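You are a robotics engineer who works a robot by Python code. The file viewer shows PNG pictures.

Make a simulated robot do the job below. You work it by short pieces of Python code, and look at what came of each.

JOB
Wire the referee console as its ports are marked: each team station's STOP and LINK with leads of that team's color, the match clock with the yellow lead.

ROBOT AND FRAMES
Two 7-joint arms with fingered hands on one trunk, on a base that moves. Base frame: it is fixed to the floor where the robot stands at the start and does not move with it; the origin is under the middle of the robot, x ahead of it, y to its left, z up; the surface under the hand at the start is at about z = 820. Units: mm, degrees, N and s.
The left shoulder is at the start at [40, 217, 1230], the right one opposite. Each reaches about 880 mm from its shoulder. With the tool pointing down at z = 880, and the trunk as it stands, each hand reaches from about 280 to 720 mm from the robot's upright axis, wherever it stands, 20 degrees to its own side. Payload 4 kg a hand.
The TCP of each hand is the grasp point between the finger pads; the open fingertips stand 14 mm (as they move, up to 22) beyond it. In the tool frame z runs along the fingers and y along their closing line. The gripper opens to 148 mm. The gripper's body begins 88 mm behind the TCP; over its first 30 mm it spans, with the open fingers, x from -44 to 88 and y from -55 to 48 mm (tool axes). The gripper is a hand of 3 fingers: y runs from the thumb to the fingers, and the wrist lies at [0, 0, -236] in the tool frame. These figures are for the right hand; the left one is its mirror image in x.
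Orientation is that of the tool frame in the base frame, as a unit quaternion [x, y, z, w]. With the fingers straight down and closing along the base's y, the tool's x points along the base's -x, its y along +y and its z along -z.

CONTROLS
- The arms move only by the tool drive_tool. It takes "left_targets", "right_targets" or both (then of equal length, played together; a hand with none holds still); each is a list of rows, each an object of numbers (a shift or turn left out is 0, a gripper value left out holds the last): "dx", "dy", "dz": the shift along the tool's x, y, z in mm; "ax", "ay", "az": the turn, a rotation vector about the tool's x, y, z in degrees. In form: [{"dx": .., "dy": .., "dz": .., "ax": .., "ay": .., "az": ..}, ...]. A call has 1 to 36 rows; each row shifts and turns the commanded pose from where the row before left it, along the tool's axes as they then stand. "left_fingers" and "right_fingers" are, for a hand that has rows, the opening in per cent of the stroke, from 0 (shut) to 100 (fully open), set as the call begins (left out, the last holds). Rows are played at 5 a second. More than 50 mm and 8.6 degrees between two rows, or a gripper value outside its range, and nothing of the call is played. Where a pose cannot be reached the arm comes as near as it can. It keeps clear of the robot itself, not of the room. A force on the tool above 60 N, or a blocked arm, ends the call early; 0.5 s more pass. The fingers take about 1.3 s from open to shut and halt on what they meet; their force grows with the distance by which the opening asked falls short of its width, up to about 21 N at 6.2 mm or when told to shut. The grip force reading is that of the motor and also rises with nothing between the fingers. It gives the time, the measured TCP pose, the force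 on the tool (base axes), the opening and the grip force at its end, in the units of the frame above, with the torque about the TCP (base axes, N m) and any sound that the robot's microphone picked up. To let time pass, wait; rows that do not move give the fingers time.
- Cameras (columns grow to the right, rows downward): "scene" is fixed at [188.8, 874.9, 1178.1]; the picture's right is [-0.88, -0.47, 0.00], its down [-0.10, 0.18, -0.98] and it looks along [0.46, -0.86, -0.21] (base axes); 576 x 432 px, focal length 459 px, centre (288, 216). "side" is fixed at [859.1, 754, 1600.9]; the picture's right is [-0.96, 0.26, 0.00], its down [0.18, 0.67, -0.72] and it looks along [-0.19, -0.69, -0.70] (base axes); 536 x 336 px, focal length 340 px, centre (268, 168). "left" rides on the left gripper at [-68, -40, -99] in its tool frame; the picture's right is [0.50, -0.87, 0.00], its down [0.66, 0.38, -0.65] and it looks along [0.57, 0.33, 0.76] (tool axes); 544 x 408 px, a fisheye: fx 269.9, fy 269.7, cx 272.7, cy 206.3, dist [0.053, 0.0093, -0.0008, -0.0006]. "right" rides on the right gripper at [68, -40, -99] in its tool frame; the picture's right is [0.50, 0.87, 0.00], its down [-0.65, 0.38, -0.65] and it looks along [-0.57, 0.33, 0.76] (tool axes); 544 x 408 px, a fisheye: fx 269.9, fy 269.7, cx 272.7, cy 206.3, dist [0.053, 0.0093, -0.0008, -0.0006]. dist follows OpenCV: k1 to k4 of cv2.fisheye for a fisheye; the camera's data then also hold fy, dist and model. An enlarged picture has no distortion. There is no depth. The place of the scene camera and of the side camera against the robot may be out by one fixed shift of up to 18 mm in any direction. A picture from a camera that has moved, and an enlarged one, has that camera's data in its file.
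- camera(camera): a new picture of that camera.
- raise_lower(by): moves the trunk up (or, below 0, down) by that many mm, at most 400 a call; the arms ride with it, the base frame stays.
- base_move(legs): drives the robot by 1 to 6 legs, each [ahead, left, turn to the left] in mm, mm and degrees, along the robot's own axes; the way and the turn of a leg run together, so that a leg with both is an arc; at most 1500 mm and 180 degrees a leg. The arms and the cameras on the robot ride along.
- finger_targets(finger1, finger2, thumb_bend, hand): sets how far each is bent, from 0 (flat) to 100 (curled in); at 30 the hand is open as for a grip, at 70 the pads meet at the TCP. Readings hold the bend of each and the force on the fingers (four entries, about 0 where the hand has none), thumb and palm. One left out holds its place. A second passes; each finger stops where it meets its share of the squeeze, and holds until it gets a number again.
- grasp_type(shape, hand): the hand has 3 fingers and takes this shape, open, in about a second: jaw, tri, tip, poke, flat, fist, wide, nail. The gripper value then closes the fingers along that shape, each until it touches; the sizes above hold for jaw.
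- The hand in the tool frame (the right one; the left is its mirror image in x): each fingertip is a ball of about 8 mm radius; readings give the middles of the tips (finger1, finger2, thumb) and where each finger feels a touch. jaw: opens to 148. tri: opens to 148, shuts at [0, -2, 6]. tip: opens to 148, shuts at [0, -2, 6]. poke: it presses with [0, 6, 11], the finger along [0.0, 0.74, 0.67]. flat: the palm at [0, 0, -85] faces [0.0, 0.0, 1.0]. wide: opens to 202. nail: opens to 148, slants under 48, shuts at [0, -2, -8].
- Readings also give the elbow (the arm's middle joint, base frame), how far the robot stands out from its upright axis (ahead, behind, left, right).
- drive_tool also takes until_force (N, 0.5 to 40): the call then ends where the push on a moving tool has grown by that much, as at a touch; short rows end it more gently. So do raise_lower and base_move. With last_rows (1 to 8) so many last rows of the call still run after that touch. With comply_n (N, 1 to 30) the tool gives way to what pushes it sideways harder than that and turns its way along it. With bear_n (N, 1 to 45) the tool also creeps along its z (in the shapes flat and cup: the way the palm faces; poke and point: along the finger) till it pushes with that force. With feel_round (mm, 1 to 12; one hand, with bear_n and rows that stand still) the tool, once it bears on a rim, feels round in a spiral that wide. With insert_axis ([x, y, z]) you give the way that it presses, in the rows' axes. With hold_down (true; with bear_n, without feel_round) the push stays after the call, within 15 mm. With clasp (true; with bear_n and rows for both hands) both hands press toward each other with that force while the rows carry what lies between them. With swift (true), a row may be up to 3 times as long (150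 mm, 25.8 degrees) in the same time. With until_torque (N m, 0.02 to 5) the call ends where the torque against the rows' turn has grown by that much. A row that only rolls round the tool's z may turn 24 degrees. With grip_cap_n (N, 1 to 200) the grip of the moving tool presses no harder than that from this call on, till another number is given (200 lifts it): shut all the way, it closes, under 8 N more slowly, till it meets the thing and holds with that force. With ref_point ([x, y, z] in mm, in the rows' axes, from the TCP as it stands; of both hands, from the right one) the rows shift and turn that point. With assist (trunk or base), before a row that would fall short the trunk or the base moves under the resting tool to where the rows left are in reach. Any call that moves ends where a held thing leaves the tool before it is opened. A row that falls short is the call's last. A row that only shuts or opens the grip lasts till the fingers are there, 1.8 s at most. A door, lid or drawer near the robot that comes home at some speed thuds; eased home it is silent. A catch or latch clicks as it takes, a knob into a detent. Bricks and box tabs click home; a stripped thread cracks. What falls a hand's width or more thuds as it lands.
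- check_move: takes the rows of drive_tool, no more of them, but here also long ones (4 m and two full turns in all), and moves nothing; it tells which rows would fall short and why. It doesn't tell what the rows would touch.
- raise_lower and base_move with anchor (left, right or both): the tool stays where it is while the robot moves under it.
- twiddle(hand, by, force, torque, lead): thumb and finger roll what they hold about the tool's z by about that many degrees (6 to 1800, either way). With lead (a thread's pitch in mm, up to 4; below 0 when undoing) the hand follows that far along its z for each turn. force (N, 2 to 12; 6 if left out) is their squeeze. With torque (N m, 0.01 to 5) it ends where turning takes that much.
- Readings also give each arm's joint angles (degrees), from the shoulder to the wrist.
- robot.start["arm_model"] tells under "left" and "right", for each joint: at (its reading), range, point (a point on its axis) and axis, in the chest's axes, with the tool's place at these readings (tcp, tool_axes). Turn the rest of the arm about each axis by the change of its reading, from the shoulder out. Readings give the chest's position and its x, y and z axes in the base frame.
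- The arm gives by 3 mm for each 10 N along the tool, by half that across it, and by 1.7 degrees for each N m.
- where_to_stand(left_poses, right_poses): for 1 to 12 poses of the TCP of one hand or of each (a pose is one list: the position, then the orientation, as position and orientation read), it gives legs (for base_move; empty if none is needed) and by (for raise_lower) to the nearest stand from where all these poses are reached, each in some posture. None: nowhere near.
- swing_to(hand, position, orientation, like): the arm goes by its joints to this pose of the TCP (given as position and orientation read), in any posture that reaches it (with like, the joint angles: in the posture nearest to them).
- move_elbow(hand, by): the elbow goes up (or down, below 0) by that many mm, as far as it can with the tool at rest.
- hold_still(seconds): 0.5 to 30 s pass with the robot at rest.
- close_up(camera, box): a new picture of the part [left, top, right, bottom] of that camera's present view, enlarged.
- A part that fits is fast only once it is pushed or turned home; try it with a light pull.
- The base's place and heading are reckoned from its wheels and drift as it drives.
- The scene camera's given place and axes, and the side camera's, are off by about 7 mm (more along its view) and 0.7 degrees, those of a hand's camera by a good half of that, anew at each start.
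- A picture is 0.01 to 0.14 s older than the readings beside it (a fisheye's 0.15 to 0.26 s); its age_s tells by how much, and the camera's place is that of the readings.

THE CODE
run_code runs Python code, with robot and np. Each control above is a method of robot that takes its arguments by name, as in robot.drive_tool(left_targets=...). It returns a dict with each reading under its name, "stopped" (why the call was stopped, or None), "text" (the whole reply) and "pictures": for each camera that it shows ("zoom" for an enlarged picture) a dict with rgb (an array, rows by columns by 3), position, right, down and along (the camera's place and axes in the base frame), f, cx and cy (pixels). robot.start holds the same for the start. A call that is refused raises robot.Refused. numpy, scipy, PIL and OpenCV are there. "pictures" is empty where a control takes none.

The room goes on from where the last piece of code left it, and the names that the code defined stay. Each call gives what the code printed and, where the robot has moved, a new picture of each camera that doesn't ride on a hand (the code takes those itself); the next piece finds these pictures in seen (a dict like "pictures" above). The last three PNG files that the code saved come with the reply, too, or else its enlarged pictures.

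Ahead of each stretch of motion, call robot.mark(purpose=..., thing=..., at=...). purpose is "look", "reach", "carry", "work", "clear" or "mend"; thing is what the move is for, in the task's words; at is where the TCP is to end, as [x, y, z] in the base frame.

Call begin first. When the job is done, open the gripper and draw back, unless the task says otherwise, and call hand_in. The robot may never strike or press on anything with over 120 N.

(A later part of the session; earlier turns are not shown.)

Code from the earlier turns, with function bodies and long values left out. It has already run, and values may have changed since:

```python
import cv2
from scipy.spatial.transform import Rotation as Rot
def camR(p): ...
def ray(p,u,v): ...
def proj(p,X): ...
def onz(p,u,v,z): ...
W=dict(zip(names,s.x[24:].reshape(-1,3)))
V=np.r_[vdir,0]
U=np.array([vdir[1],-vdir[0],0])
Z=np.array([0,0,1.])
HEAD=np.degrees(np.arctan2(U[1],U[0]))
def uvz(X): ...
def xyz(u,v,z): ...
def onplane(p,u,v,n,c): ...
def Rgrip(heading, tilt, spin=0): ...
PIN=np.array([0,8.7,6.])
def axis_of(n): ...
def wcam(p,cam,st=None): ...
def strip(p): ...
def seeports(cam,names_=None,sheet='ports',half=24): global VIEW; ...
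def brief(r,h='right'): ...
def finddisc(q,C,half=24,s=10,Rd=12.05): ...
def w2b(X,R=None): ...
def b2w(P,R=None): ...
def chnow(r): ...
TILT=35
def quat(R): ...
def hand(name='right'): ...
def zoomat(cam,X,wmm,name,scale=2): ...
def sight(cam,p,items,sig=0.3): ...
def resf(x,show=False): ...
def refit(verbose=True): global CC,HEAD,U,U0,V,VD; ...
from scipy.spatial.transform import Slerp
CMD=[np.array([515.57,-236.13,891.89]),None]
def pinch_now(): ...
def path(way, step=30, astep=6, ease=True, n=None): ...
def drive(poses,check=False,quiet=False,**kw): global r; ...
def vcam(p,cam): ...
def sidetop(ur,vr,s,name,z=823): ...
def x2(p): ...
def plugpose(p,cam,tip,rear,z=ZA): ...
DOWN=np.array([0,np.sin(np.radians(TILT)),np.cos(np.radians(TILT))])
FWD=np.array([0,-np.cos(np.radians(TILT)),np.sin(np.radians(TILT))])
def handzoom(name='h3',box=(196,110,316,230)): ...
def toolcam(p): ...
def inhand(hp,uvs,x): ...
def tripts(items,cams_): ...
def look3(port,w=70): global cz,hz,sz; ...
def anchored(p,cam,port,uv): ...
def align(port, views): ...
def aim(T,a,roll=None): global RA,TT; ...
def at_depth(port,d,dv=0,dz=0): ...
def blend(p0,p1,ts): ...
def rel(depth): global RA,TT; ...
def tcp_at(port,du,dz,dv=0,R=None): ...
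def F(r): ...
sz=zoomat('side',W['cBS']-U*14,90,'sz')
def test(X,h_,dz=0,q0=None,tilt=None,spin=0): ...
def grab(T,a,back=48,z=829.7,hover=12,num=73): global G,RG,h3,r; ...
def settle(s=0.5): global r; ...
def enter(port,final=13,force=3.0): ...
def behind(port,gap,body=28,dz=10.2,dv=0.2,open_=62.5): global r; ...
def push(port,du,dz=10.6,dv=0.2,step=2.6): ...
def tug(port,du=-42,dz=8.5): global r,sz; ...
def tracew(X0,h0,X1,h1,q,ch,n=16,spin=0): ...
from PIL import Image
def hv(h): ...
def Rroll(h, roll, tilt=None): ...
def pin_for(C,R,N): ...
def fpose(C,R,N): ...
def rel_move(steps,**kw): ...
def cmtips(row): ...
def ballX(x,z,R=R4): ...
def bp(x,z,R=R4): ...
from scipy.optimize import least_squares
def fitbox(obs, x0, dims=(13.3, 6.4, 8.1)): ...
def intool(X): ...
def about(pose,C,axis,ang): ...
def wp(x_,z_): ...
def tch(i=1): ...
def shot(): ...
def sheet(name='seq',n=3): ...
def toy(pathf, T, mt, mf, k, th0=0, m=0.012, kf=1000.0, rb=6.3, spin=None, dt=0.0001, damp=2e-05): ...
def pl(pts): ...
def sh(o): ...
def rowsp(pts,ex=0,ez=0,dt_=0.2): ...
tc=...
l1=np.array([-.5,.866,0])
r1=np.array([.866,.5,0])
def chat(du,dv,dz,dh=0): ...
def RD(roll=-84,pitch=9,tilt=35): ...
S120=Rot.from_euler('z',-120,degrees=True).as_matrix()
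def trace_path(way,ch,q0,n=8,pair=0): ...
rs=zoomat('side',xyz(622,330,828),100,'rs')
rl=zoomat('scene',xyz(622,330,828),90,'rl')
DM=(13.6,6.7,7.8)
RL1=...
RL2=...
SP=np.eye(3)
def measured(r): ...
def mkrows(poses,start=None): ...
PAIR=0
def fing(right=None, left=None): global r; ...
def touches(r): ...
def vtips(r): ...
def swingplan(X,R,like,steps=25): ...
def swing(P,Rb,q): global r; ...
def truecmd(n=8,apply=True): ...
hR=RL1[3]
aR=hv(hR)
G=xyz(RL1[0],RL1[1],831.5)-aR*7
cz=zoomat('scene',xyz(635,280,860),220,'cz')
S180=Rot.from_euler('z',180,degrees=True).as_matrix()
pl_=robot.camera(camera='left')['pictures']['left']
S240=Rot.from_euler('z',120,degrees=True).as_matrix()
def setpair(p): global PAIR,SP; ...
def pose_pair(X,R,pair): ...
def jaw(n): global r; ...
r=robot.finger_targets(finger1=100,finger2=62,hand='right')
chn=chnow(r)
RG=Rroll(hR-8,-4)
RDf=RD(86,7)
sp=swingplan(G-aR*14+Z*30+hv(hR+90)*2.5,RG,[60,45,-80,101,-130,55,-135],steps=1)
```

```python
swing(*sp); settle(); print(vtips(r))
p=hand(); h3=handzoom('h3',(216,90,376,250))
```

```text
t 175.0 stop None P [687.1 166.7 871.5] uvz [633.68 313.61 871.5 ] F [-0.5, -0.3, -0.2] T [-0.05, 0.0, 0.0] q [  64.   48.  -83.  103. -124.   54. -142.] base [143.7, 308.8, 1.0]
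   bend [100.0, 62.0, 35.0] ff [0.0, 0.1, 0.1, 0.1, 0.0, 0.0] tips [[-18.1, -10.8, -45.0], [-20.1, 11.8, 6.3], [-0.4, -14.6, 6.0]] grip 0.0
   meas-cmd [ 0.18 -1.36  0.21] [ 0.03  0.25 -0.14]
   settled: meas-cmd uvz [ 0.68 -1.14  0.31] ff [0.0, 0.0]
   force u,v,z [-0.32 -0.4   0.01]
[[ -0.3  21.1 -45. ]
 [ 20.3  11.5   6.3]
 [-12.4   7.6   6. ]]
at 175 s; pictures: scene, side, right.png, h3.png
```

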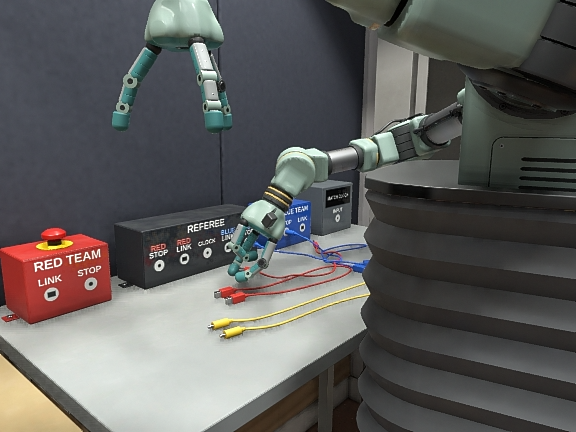

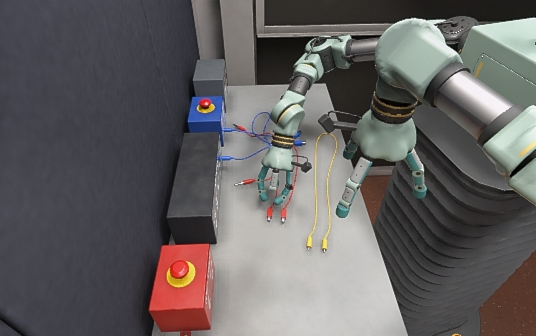

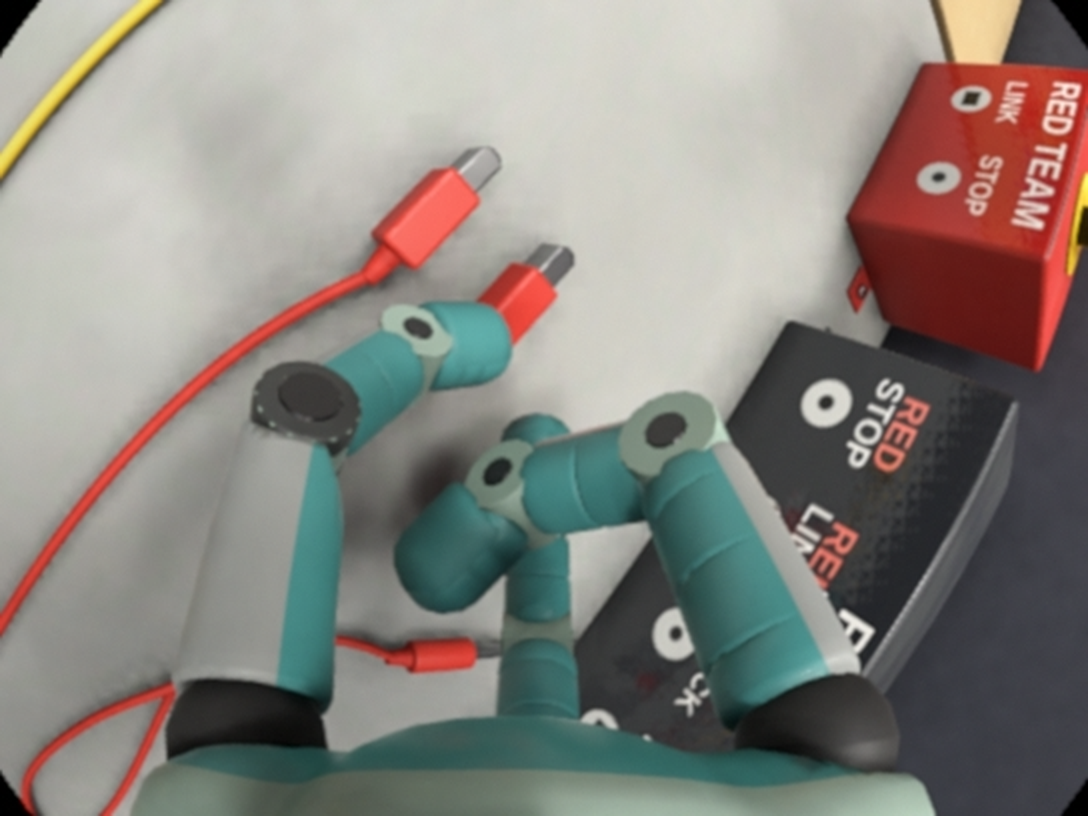

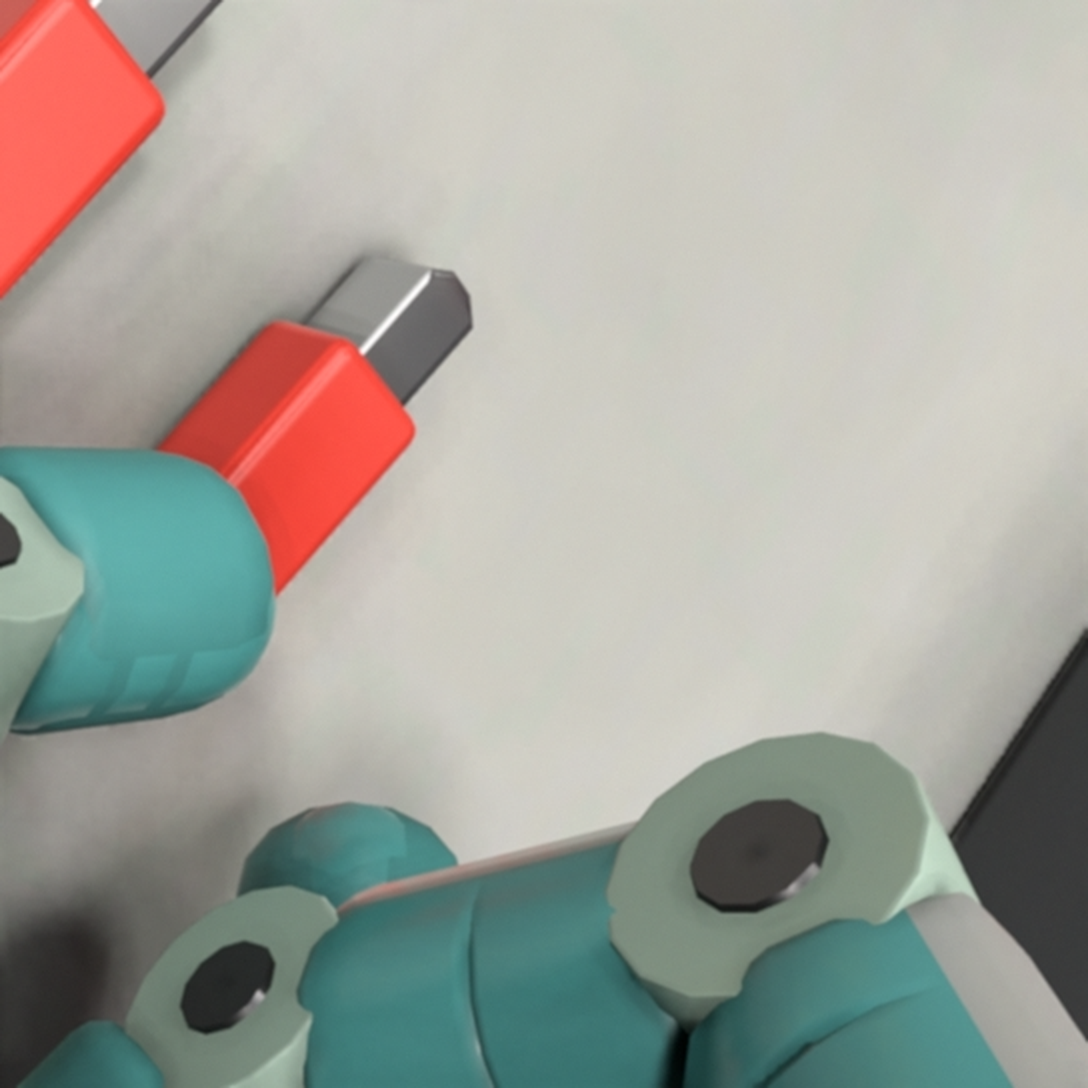

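```python
qh=wcam(h3,'right')
for k,c,zz in (('fl',(346,338),835.2),('fr',(419,432),835.2),('flb',(274,317),819.8)):
    X=onz(qh,*c,zz)-xyz(*RL1[:3]); print(k,'along %.1f left %.1f'%(X@aR,X@hv(hR+90)))
X=onplane(tc,417/2,328/2,np.array([1.,0,0]),9); print('thumb DIP',X.round(1)); X=onplane(tc,305/2,393/2,np.array([1.,0,0]),9); print('thumb PIP',X.round(1))
Rmid=Slerp([0,1],Rot.from_matrix([RG,RDf]))(0.4).as_matrix()
ps=path([(G,RG),(xyz(662,312,880),Rmid),(W['cRL']-U*58+Z*14,RDf),(W['cRL']-U*24+Z*2,RDf)],step=30,astep=8,ease=False)
print(len(ps)); drive(ps,check=True)
```

```text
fl along 13.3 left 2.9
fr along 13.0 left -10.0
flb along 13.8 left 2.2
thumb DIP [  9.  -34.2 -12.7]
thumb PIP [  9.  -47.1 -40.2]
17
check: every row is in reach
right fingertips at the last pose, as now bent (base frame): [[767.0, 121.0, 873.0], [808.0, 148.0, 846.0], [815.0, 146.0, 878.0]]
at 175 s; pictures: scene, side
```

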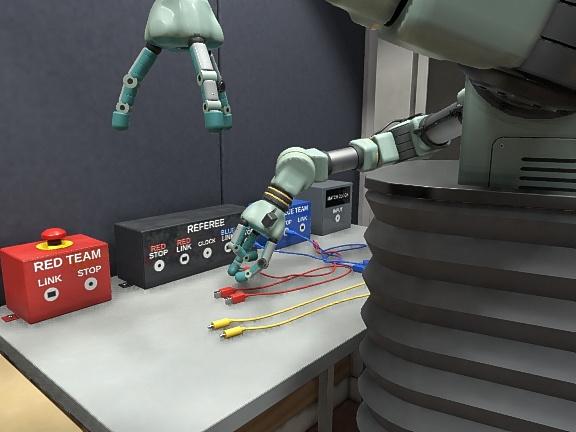

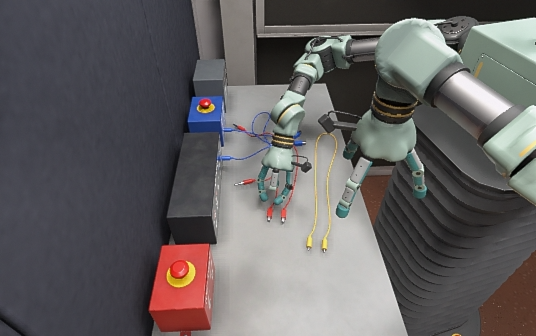

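```python
nR=hv(hR+90); G2=G+nR*1.0-aR*0.2+aR*1.0
ps=path([(G2-aR*13+Z*12,RG),(G2-aR*9+Z*1.5,RG),(G2,RG)],step=7)
drive(ps); touches(r); settle()
h3=handzoom('h3',(206,110,346,250)); m3=zoomat('side',xyz(630,312,835),110,'m3')
```

```text
t 177.3 stop None P [694.3 179.2 842. ] uvz [637.95 327.39 842.  ] F [0.8, -0.6, 0.4] T [0.0, 0.04, -0.01] q [  61.   45.  -83.   98. -125.   51. -142.] base [143.7, 308.8, 1.0]
   bend [100.0, 62.0, 35.0] ff [0.0, 0.1, 0.1, 0.1, 0.1, 0.0] tips [[-18.1, -10.8, -45.0], [-20.1, 11.8, 6.3], [-0.4, -14.6, 6.0]] grip 0.1
   > right joints allow a turn about the tool's z of: [360.0, -110.0]
   pinch uvz [636.75 312.28 831.89] meas-cmd [-0.5  -1.14  0.4 ] rot [ 0.2   0.33 -0.17]
   settled: meas-cmd uvz [-0.04 -1.26  0.55] ff [0.1, 0.1]
   force u,v,z [-0.26  0.28 -0.28]
at 178 s; pictures: scene, side, h3.png, m3.png
```

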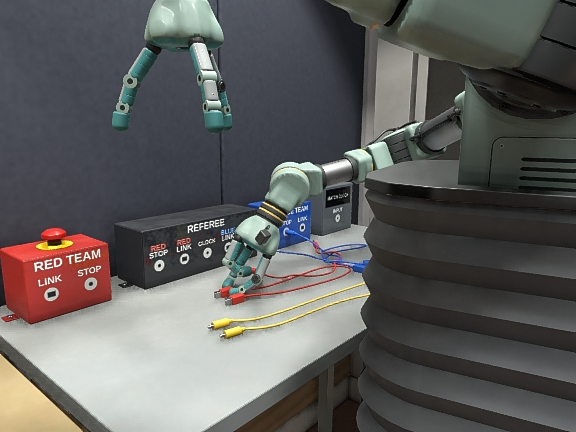

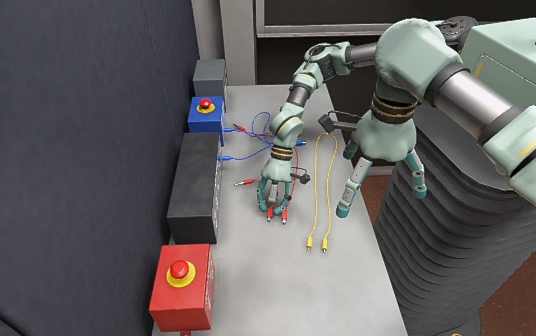

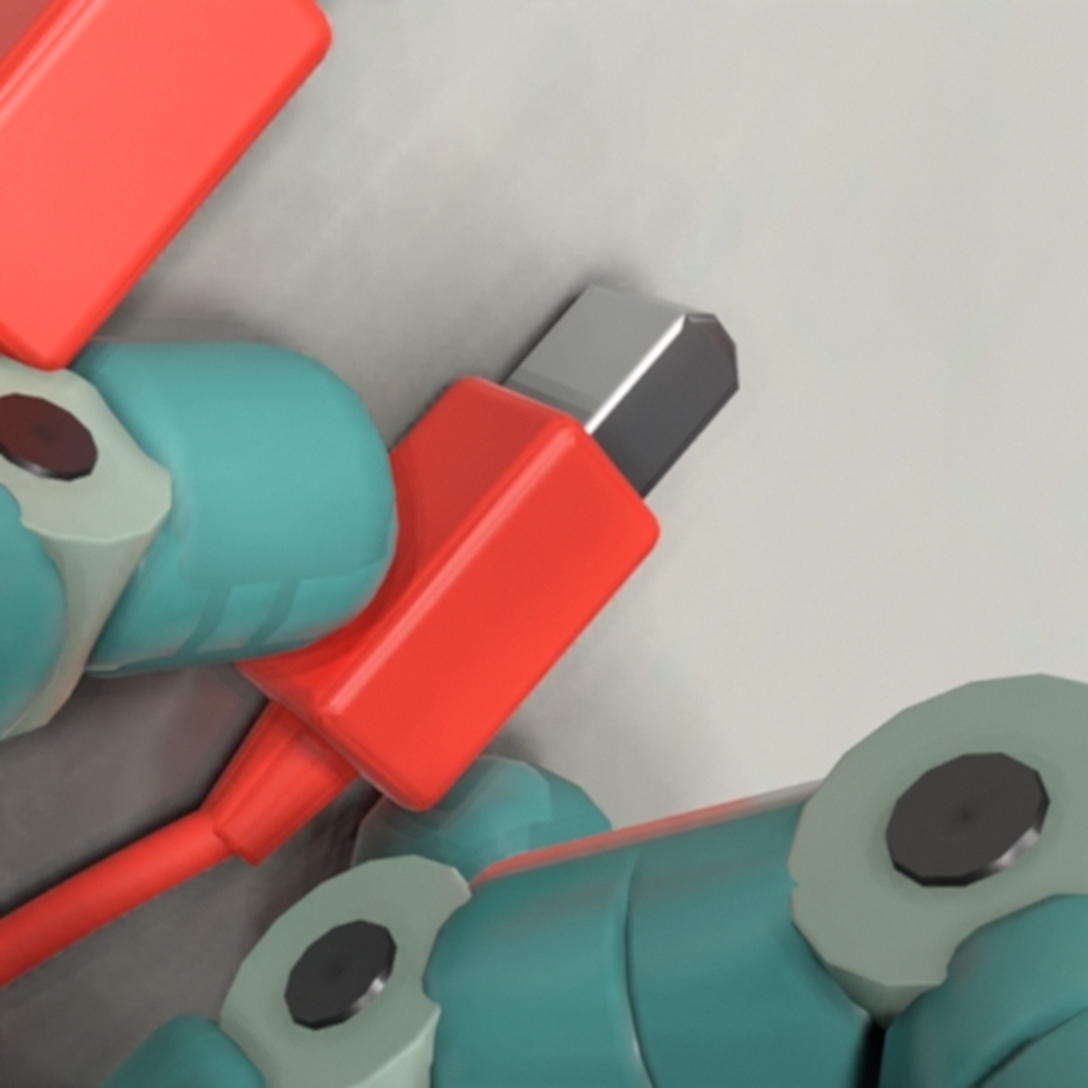

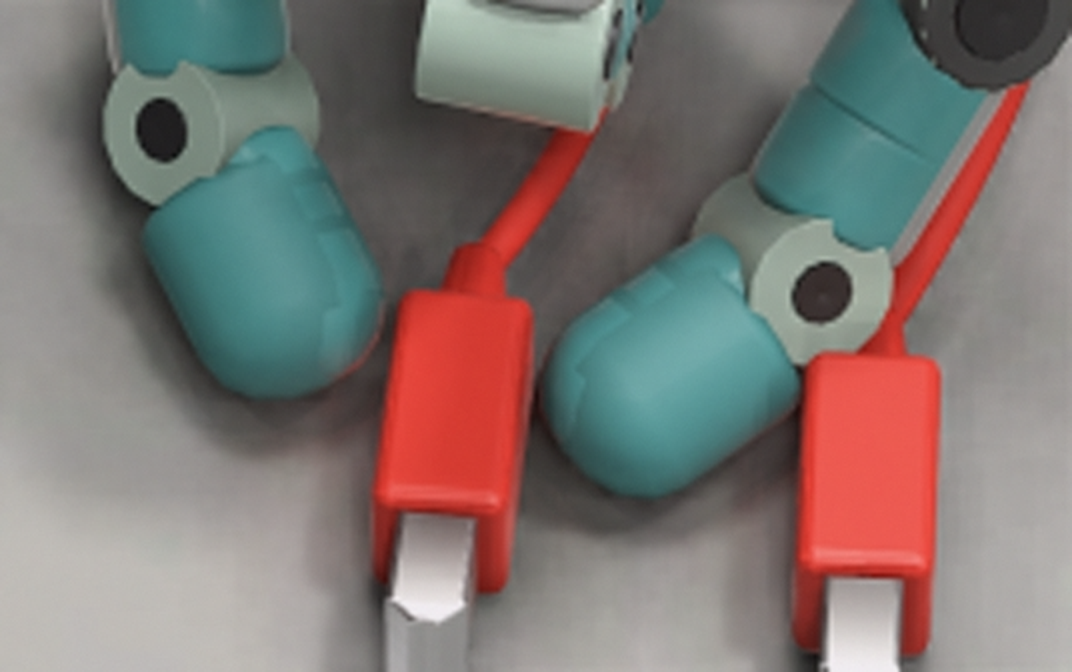

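```python
qh=wcam(h3,'right')
x=fitbox([(qh,(1,1,1),(578,415)),(qh,(1,-1,1),(666,532)),(qh,(1,1,-1),(466,372)),(qh,(-1,1,1),(322,712)),(qh,(-1,-1,1),(422,816)),(qh,(-1,1,-1),(236,662))],[641,319,828,82,0,0],DM)
def onplug(x,tips_=((14.2,8,6),(-12.4,7.6,6))):
    Pw,Rw=b2w(*measured(r)); R=(Rot.from_euler('z',HEAD+x[3],degrees=True)*Rot.from_euler('y',x[4],degrees=True)*Rot.from_euler('x',x[5],degrees=True)).as_matrix()
    for t in tips_: print('   tip in plug frame (along,left,up)',np.round(R.T@(Pw+Rw@np.array(t)-xyz(*x[:3])),1))
onplug(x)
```

```text
centre [642.3 320.4 827.1] head 81.1 pitch 0.0 roll -3.6 rms 0.5
   tip in plug frame (along,left,up) [-10.1 -10.5   5.6]
   tip in plug frame (along,left,up) [-6.4 15.9  5.8]
at 178 s; pictures: none, as the robot has not moved
```

```python
rel_move([aR*2-Z*1.2-nR*1.0,aR*2-Z*1.2-nR*1.0],quiet=True)
jaw(70.5); F(r)
h3=handzoom('h3',(206,110,346,250))
```

```text
pinch uvz [637.77 314.8  830.34] meas-cmd [-0.6  -0.42  0.04] rot [ 0.16  0.24 -0.25]
   t 179.6 bend [100.0, 66.0, 35.0] ff [0.0, 3.5, 0.0, 0.0, 3.4, 0.0] tips [[11.0, 4.9, 9.1], [-14.0, 8.9, 6.9]]
   touch f2 x 4.9 down 10.6 fwd -0.7
   touch th x -8.2 down 10.6 fwd -0.6
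   force u,v,z [ 0.09 -0.36  0.22]
at 180 s; pictures: scene, side, h3.png
```

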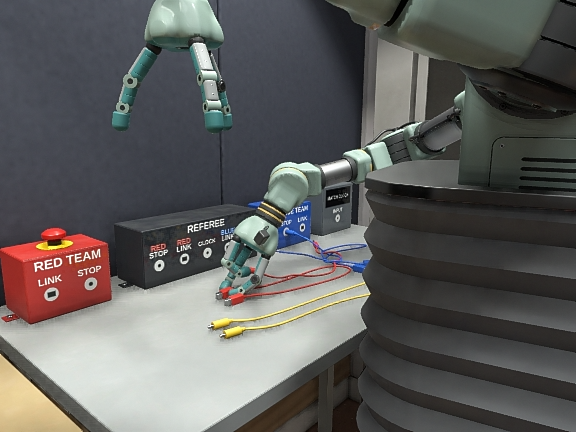

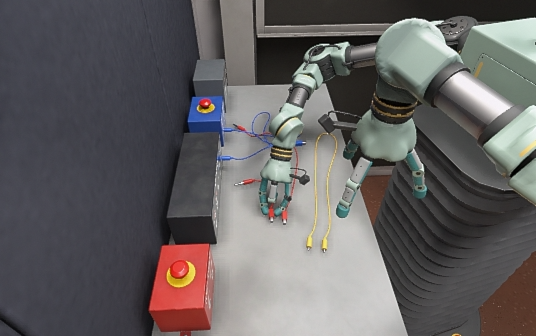

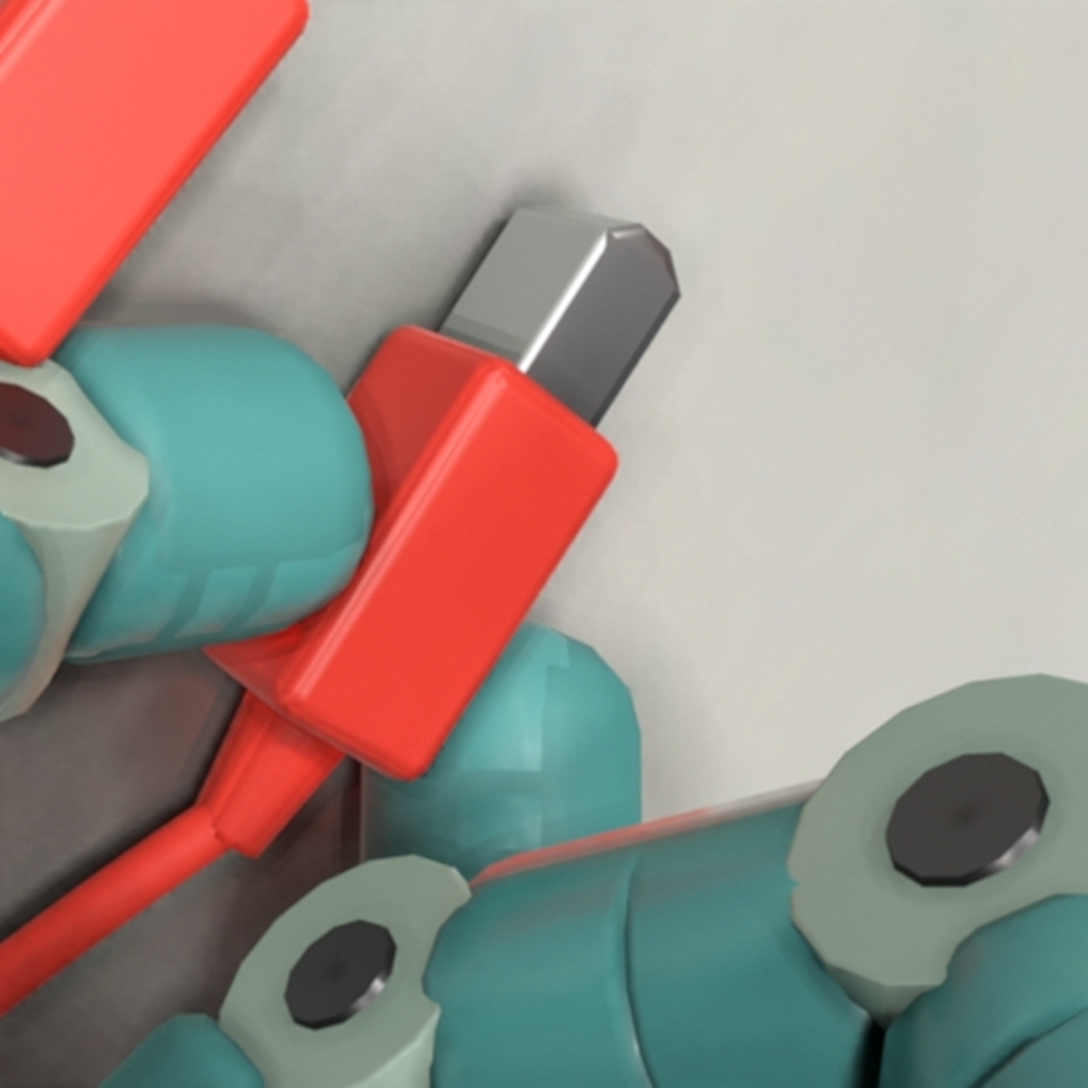

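```python
from scipy.spatial import ConvexHull
def edgepts(p,colour):
    im=p['rgb'].astype(float); R_,G_,B_=im[...,0],im[...,1],im[...,2]; S=im.sum(2)+30
    sc=(R_-(G_+B_)/2)/S if colour=='red' else (B_-(G_+R_)/2-np.maximum(G_-B_*0.75,0)*2)/S
    m=(cv2.GaussianBlur(sc,(0,0),1.5)>0.13).astype(np.uint8)
    teal=cv2.dilate((((G_-R_)/S>0.045)&((B_-G_)/S<0.06)).astype(np.uint8),np.ones((15,15)))>0
    cs,_=cv2.findContours(m,cv2.RETR_LIST,cv2.CHAIN_APPROX_NONE); P=np.vstack([c[::5,0] for c in cs if len(c)>80])
    ok=(~teal[P[:,1],P[:,0]])&(P.min(1)>3)&(P[:,0]<m.shape[1]-4)&(P[:,1]<m.shape[0]-4)
    return P[ok]+0.5
SG=np.array([(a,b,c) for a in(1,-1) for b in(1,-1) for c in(1,-1)],float)
BD=np.array([14,7,8.]); RR=1.2
def hulldist(q,pts3,px):
    c=(pts3-q['position'])@camR(q); uv=c[:,:2]/c[:,2:]; H=ConvexHull(uv); Vv=uv[H.vertices]; dep=c[H.vertices,2]
    n=(px-[q['cx'],q['cy']])/q['f']; A=Vv; B=np.roll(Vv,-1,0); d=B-A
    t=np.clip(((n[:,None]-A)*d).sum(2)/(d*d).sum(1),0,1); D=np.linalg.norm(n[:,None]-A-t[...,None]*d,axis=2); k=D.argmin(1); i=np.arange(len(n))
    ins=(n@H.equations[:,:2].T+H.equations[:,2]).max(1)<0
    return np.where(ins,-1,1)*D[i,k]*(dep[k]*(1-t[i,k])+np.roll(dep,-1)[k]*t[i,k])
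def Rplug(x): return (Rot.from_euler('z',HEAD+x[3],degrees=True)*Rot.from_euler('y',x[4],degrees=True)*Rot.from_euler('x',x[5],degrees=True)).as_matrix()
TG=np.array([(14,4,6),(14,-4,6),(14,4,-6),(14,-4,-6),(24.6,4,6),(24.6,-4,6),(24.6,4,-6),(24.6,-4,-6),(27,2,6),(27,-2,6),(27,2,-6),(27,-2,-6)],float)
def silfit(views,x0,clicks=(),prior=None,free_dims=False,name='fit'):
    x=np.r_[x0,BD,RR]
    def P3(x): return xyz(*x[:3])+(SG*(x[6:9]-x[9]))@Rplug(x).T
    for thr in (1.8,0.7,0.35):
        sel=[px[np.abs(hulldist(q,P3(x),px)-x[9])<thr] for q,px in views]
        def res_(y):
            e=[(hulldist(q,P3(y),s)-y[9])/0.15/np.sqrt(max(len(s),40)/40) for (q,_),s in zip(views,sel) if len(s)]
            for q,pt,px,sg in clicks:
                o,d=ray(q,*px); e.append(np.cross(xyz(*y[:3])+Rplug(y)@np.array(pt,float)-o,d)/sg)
            e.append((y[6:]-np.r_[BD,RR])/(0.4 if free_dims else 0.002))
            if prior: e.append(np.atleast_1d(prior(y)))
            return np.concatenate(e)
        s=least_squares(res_,x,loss='soft_l1'); x=s.x
    sd=np.sqrt(np.diag(np.linalg.inv(s.jac.T@s.jac)))
    print('centre',x[:3].round(1),'head %.1f pitch %.1f roll %.1f'%tuple(x[3:6]),'sd',sd[:6].round(1),'n',[len(a) for a in sel],'rms',np.sqrt(np.mean(s.fun**2)).round(2),x[6:].round(2) if free_dims else '')
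    q=views[0][0]; im=np.ascontiguousarray(q['rgb']).copy()
    for a in sel[0]: cv2.circle(im,(int(a[0]),int(a[1])),2,(0,255,0),-1)
    for t_ in TG: a=proj(q,xyz(*x[:3])+Rplug(x)@t_); cv2.circle(im,(int(a[0]),int(a[1])),3,(255,255,0),-1)
    if name: Image.fromarray(im).save(name+'.png')
    return x[:6] if not free_dims else x
qh=wcam(h3,'right'); E=edgepts(h3,'red')
x0=fitbox([(qh,(1,1,1),(502,355)),(qh,(1,-1,1),(623,460)),(qh,(1,1,-1),(405,320)),(qh,(-1,1,1),(275,700)),(qh,(-1,-1,1),(415,785)),(qh,(-1,1,-1),(200,652))],[641,319,828,82,0,0],DM)
x=silfit([(qh,E)],x0,prior=lambda y:(y[2]-827.7)/0.5,free_dims=True)
x=silfit([(qh,E)],x0,prior=lambda y:(y[2]-827.7)/1.0); onplug(x,vtips(r)[1:])
```

```text
centre [637.8 323.7 827.6] head 90.5 pitch 0.0 roll -7.5 rms 0.41
centre [637.  323.5 827.8] head 91.1 pitch -1.5 roll -6.5 sd [0.4 0.1 0.5 0.8 0.6 2.7] n [107] rms 0.45 [14.    6.81  8.66  2.3 ]
centre [638.3 323.6 826.1] head 91.3 pitch -0.4 roll -8.7 sd [0.2 0.1 0.4 0.7 0.6 0.9] n [106] rms 0.54 
   tip in plug frame (along,left,up) [ -7.3 -11.7   3.3]
   tip in plug frame (along,left,up) [-4.3 13.4  5. ]
at 180 s; pictures: fit.png
```

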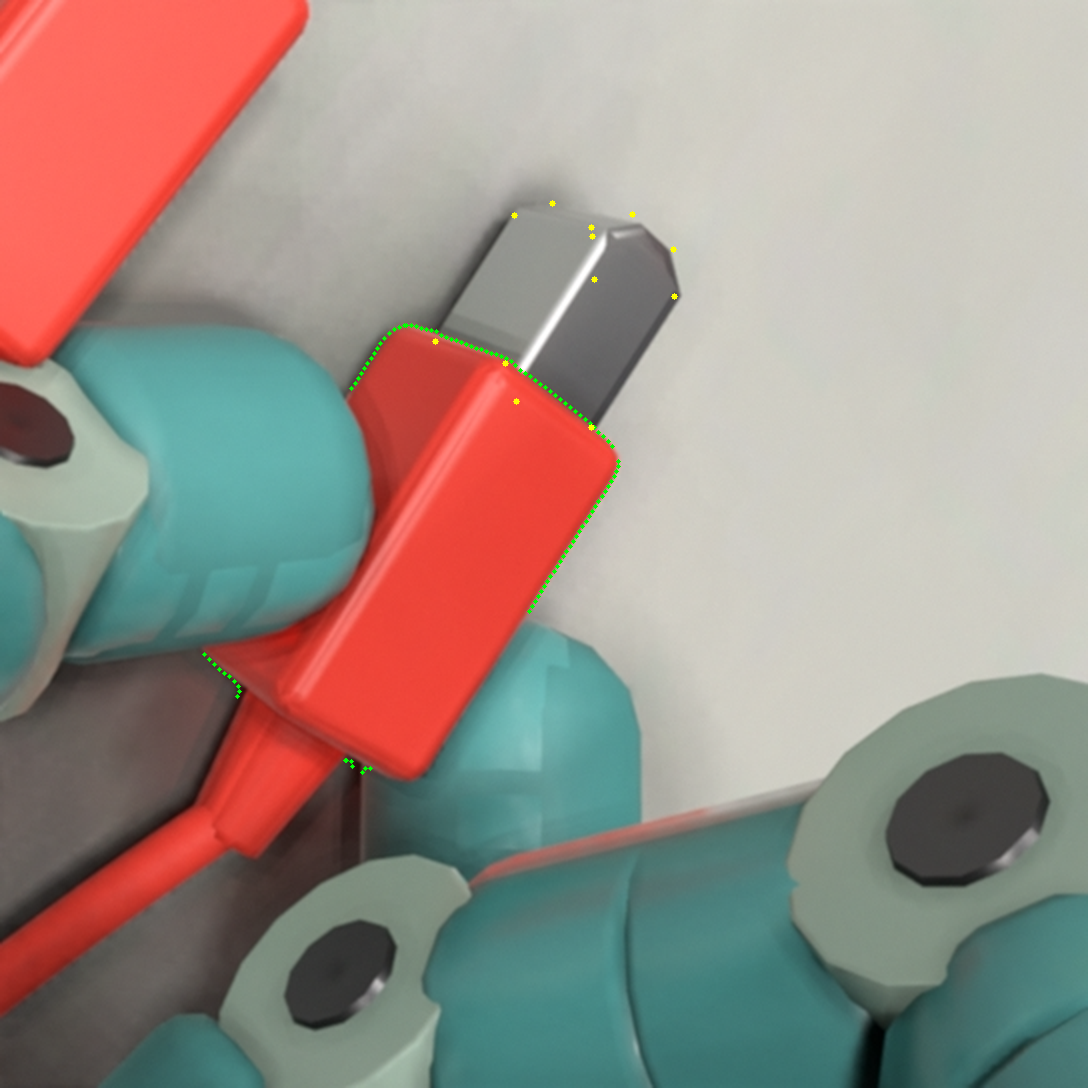

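```python
def edgepts(p,colour,q=None):
    im=p['rgb'].astype(float); R_,G_,B_=im[...,0],im[...,1],im[...,2]; S=im.sum(2)+30
    sc=(R_-(G_+B_)/2)/S if colour=='red' else (B_-G_)/S
    sc=cv2.GaussianBlur(sc,(0,0),1.2); m=(sc>(0.13 if colour=='red' else 0.11)).astype(np.uint8)
    cs,_=cv2.findContours(m,cv2.RETR_LIST,cv2.CHAIN_APPROX_NONE); P=np.vstack([c[::5,0] for c in cs if len(c)>80])
    P=P[(P.min(1)>3)&(P[:,0]<m.shape[1]-4)&(P[:,1]<m.shape[0]-4)]+0.5
    if q is not None:   # leave out what the near finger hides
        Pw,Rw=b2w(*measured(r)); s=-1 if PAIR==3 else 1; t=vtips(r)[2 if PAIR==3 else 0]
        cap=np.array([Pw+Rw@t,Pw+Rw@(t+[s*15,8.5,-15]),Pw+Rw@(t+[s*15,8.6,-15.1])+0.05])
        P=P[hulldist(q,cap,P)>11.3]
    return P
qs=wcam(rs,'side'); qc=wcam(rl,'scene')
for nm,q_,p_ in (('scene',qc,rl),('side',qs,rs)):
    for X0 in (RL1,RL2):
        E_=edgepts(p_,'red')
        y=silfit([(q_,E_)],X0,prior=lambda y:np.r_[(y[2]-827.7)/0.2,y[5]/0.2,(y[3]-82.3)/0.7],free_dims=True,name=None)
E=edgepts(h3,'red',qh)
y=silfit([(qh,E)],x0,prior=lambda y:(y[2]-827.9)/0.3,free_dims=True)
```

```text
centre [637.8 320.4 827.7] head 82.2 pitch -0.9 roll -0.0 sd [0.4 0.3 0.2 0.6 0.4 0.2] n [138] rms 0.35 [13.87  6.95  7.93  1.62]
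centre [599.4 326.1 827.7] head 82.3 pitch -0.5 roll -0.0 sd [0.4 0.3 0.2 0.6 0.4 0.2] n [139] rms 0.31 [14.    6.96  7.87  1.69]
centre [639.  319.3 827.7] head 81.1 pitch -2.3 roll 0.0 sd [0.  0.2 0.2 0.3 3.8 0.2] n [147] rms 0.29 [14.    6.92  7.96  1.86]
centre [599.6 325.4 827.7] head 81.2 pitch -4.1 roll 0.1 sd [0.  0.2 0.2 0.2 6.1 0.2] n [148] rms 0.3 [14.01  6.95  8.14  1.92]
centre [637.  323.4 827.9] head 90.7 pitch -0.3 roll -2.7 sd [0.2 0.1 0.3 0.7 0.9 3.2] n [131] rms 0.32 [14.07  6.88  8.08  2.22]
at 180 s; pictures: fit.png
```

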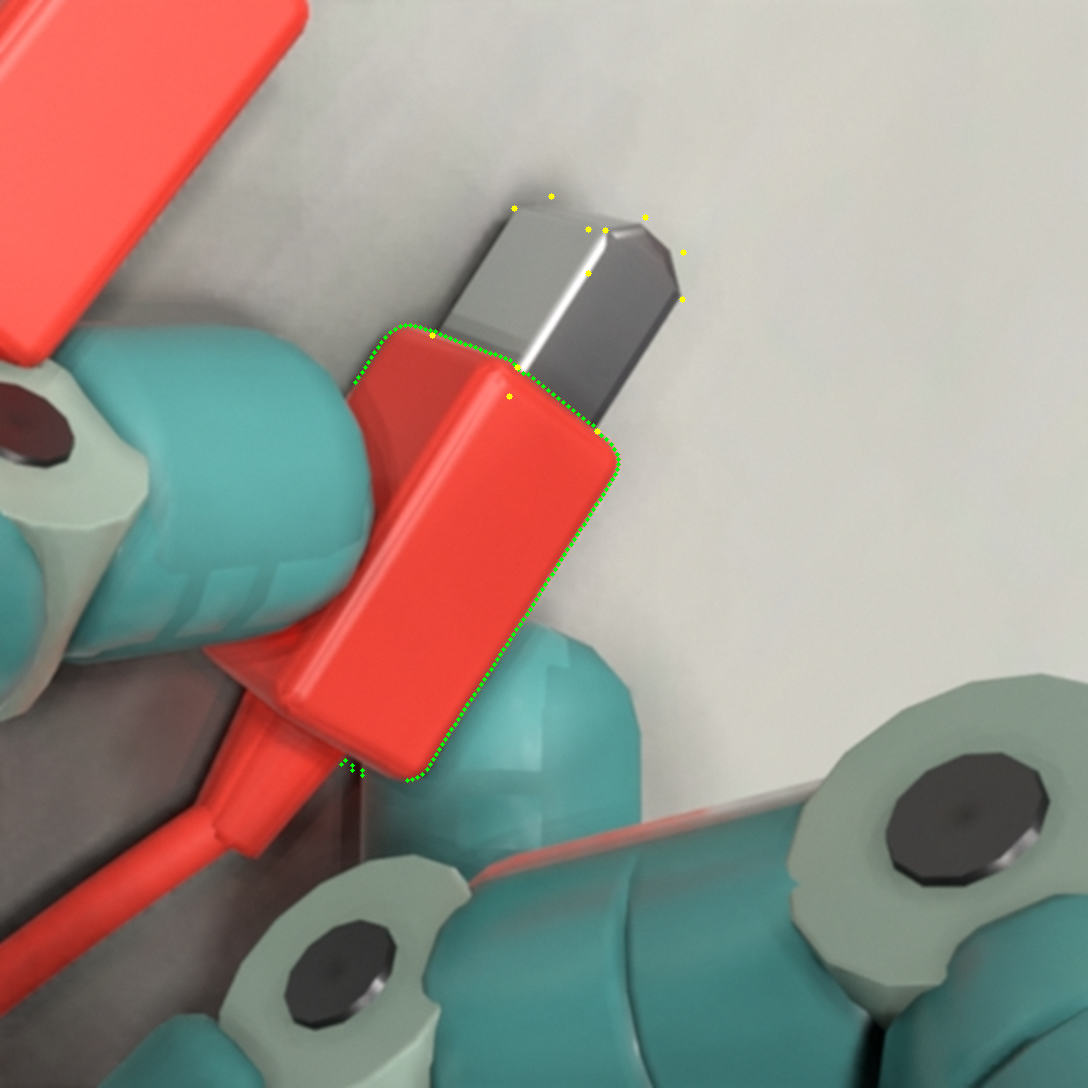

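```python
BD=np.array([14,6.95,8.]); RR=2.0; TG[8:,0]=26.5
x=silfit([(qh,E)],y[:6],name=None)
def hold_from(x):
    global HP,HR
    Pw,Rw=b2w(*measured(r)); HP=Rw.T@(xyz(*x[:3])-Pw); HR=Rw.T@Rplug(x)
    t=HP-PIN; print('   plug in hand: x %.1f down %.1f fwd %.1f'%(t[0],t@DOWN,t@FWD),'ypr',(Rot.from_matrix(Rgrip(0,TILT)@HR).as_euler('ZYX',degrees=True)).round(1))
def plug_now(pose=None):
    Pw,Rw=b2w(*(pose or measured(r))); e=Rot.from_matrix(Rw@HR).as_euler('ZYX',degrees=True); return np.r_[uvz(Pw+Rw@HP),e[0]-HEAD,e[1],e[2]]
def link_pose(port,d,dv=0,dz=0,yaw=0,pitch=0,roll=90):
    # world pose of the tool with the tongue's tip d mm deep in the port
    Rp=Rplug([0,0,0,yaw,pitch,roll]); C=W[port]+U*d+V*dv+Z*dz-Rp@np.array([26.5,0,0]); Rw=Rp@HR.T
    return C-Rw@HP,Rw
def clearance(Pw,Rw):
    pts={'PIP':((36.2,21,-37),12),'DIP':((23,13,-7.5),11),'MCP':((31,18,-86),12),'palm':((20,10,-110),30),'wrist':((0,0,-236),55)}
    return {k:round(float((Pw+Rw@np.array(p))[2]-rad-819.7),1) for k,(p,rad) in pts.items()}
hold_from(x)
Pe,Re=link_pose('cRL',-9,0,2); print(clearance(*link_pose('cRL',10)), 'wrist',uvz(Pe+Re@np.array([0,0,-236])).round())
Xp,Rp=pinch_now(); S=Slerp([0,1],Rot.from_matrix([Rp,Re])); Xe=Pe+Re@PIN
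way=[(Xp+Z*22+U*2,S(0.08).as_matrix()),(Xp*0.6+Xe*0.4+Z*38,S(0.5).as_matrix()),(Xe-U*22+Z*14,S(0.93).as_matrix()),(Xe,Re)]
ps=path(way,step=22,astep=6.5); print(len(ps),[min(clearance(*b2w(*p)).values()) for p in ps]); drive(ps,check=True)
```

```text
centre [635.8 323.  829.7] head 90.9 pitch -0.5 roll -7.5 sd [0.3 0.1 0.5 0.6 0.7 1.1] n [131] rms 0.29 
   plug in hand: x -4.1 down 0.8 fwd 7.4 ypr [16.8 -1.6 -4. ]
{'PIP': 3.1, 'DIP': 11.4, 'MCP': 12.6, 'palm': 5.4, 'wrist': 10.4} wrist [620. 101. 887.]
25 [15.9, 22.9, 28.0, 30.6, 33.1, 35.4, 37.3, 38.9, 39.8, 40.2, 39.9, 38.6, 35.2, 31.9, 29.1, 26.5, 24.3, 22.5, 21.0, 19.9, 19.0, 18.3, 16.1, 10.3, 5.1]
check: every row is in reach
right fingertips at the last pose, as now bent (base frame): [[750.0, 122.0, 873.0], [795.0, 151.0, 852.0], [798.0, 149.0, 877.0]]
at 180 s; pictures: scene, side
```

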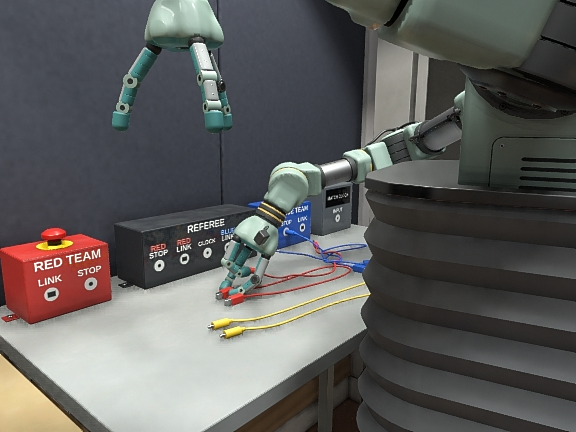

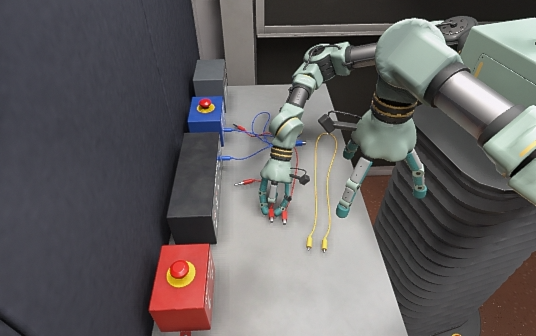

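```python
x=silfit([(qh,E)],y[:6],clicks=[(qh,(24.6,4,6),(607,233),.2),(qh,(24.6,-4,6),(681,294),.2),(qh,(24.6,4,-6),(516,207),.2)],prior=lambda y:(y[2]-827.8)/0.4,name=None)
hold_from(x)
Pe,Re=link_pose('cRL',-9,0,3,0,2,88); print(clearance(Pe,Re),clearance(*link_pose('cRL',10)), 'wrist',uvz(Pe+Re@np.array([0,0,-236])).round())
Xp,Rp=pinch_now(); S=Slerp([0,1],Rot.from_matrix([Rp,Re])); Xe=Pe+Re@PIN
way=[(Xp+Z*22+U*2,S(0.08).as_matrix()),(Xp*0.6+Xe*0.4+Z*38,S(0.5).as_matrix()),(Xe-U*20+Z*14,S(0.93).as_matrix()),(Xe,Re)]
ps=path(way,step=24,astep=6.5); print(len(ps),max(np.degrees(Rot.from_matrix(a[1].T@b[1]).magnitude()) for a,b in zip(ps,ps[1:])))
robot.mark(purpose='carry',thing='red LINK lead plug to the console RED LINK port',at=list(map(float,ps[-1][0])))
drive(ps); touches(r); print(uvz(b2w(np.array(r['right_elbow'])))); settle()
def look3(port,w=70):
    global hz,sz,cz
    C=W[port]-U*14
    hz=handzoom('hz',(226,80,376,230) if PAIR==3 else (166,80,316,230)); sz=zoomat('side',C,w+20,'sz'); cz=zoomat('scene',C,w+20,'cz')
look3('cRL')
```

```text
centre [637.  323.4 827.9] head 90.9 pitch -0.6 roll -4.7 sd [0.2 0.1 0.3 0.5 0.6 1. ] n [130] rms 0.33 
   plug in hand: x -3.1 down 2.7 fwd 8.1 ypr [16.8 -1.6 -1.1]
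{'PIP': 12.6, 'DIP': 18.2, 'MCP': 26.3, 'palm': 21.4, 'wrist': 37.6} {'PIP': 5.7, 'DIP': 12.9, 'MCP': 17.2, 'palm': 11.4, 'wrist': 21.9} wrist [621. 101. 912.]
24 6.4121761766315455
t 185.1 stop None P [793.2 137.1 865.4] uvz [743.69 308.05 865.4 ] F [-0.5, -0.4, 0.4] T [0.0, -0.02, 0.0] q [  31.   36.  -42.   73.  -57.   28. -110.] base [143.7, 308.8, 1.0]
   bend [100.0, 67.0, 34.0] ff [0.0, 3.0, 0.0, 0.1, 2.7, 0.0] tips [[-18.1, -10.8, -45.0], [-9.1, 7.4, 8.5], [-0.4, -18.3, 7.6]] grip 3.2
   > right_touch: [-, [-7.8, 0.6, 8.4], [-0.5, -12.1, 7.4]]
   > right joints allow a turn about the tool's z of: [360.0, -70.0]
   pinch uvz [739.18 306.66 866.75] meas-cmd [-1.07 -0.65 -0.18] rot [ 0.15 -0.06  0.01]
   touch f2 x 4.4 down 10.6 fwd -0.5
   touch th x -10.2 down 9.8 fwd -1.1
[377.8  -28.35 980.6 ]
   settled: meas-cmd uvz [-1.24 -0.62 -0.32] ff [0.0, 3.0]
   force u,v,z [ 0.14 -0.24  0.08]
at 186 s; pictures: scene, side, hz.png, sz.png, cz.png
```

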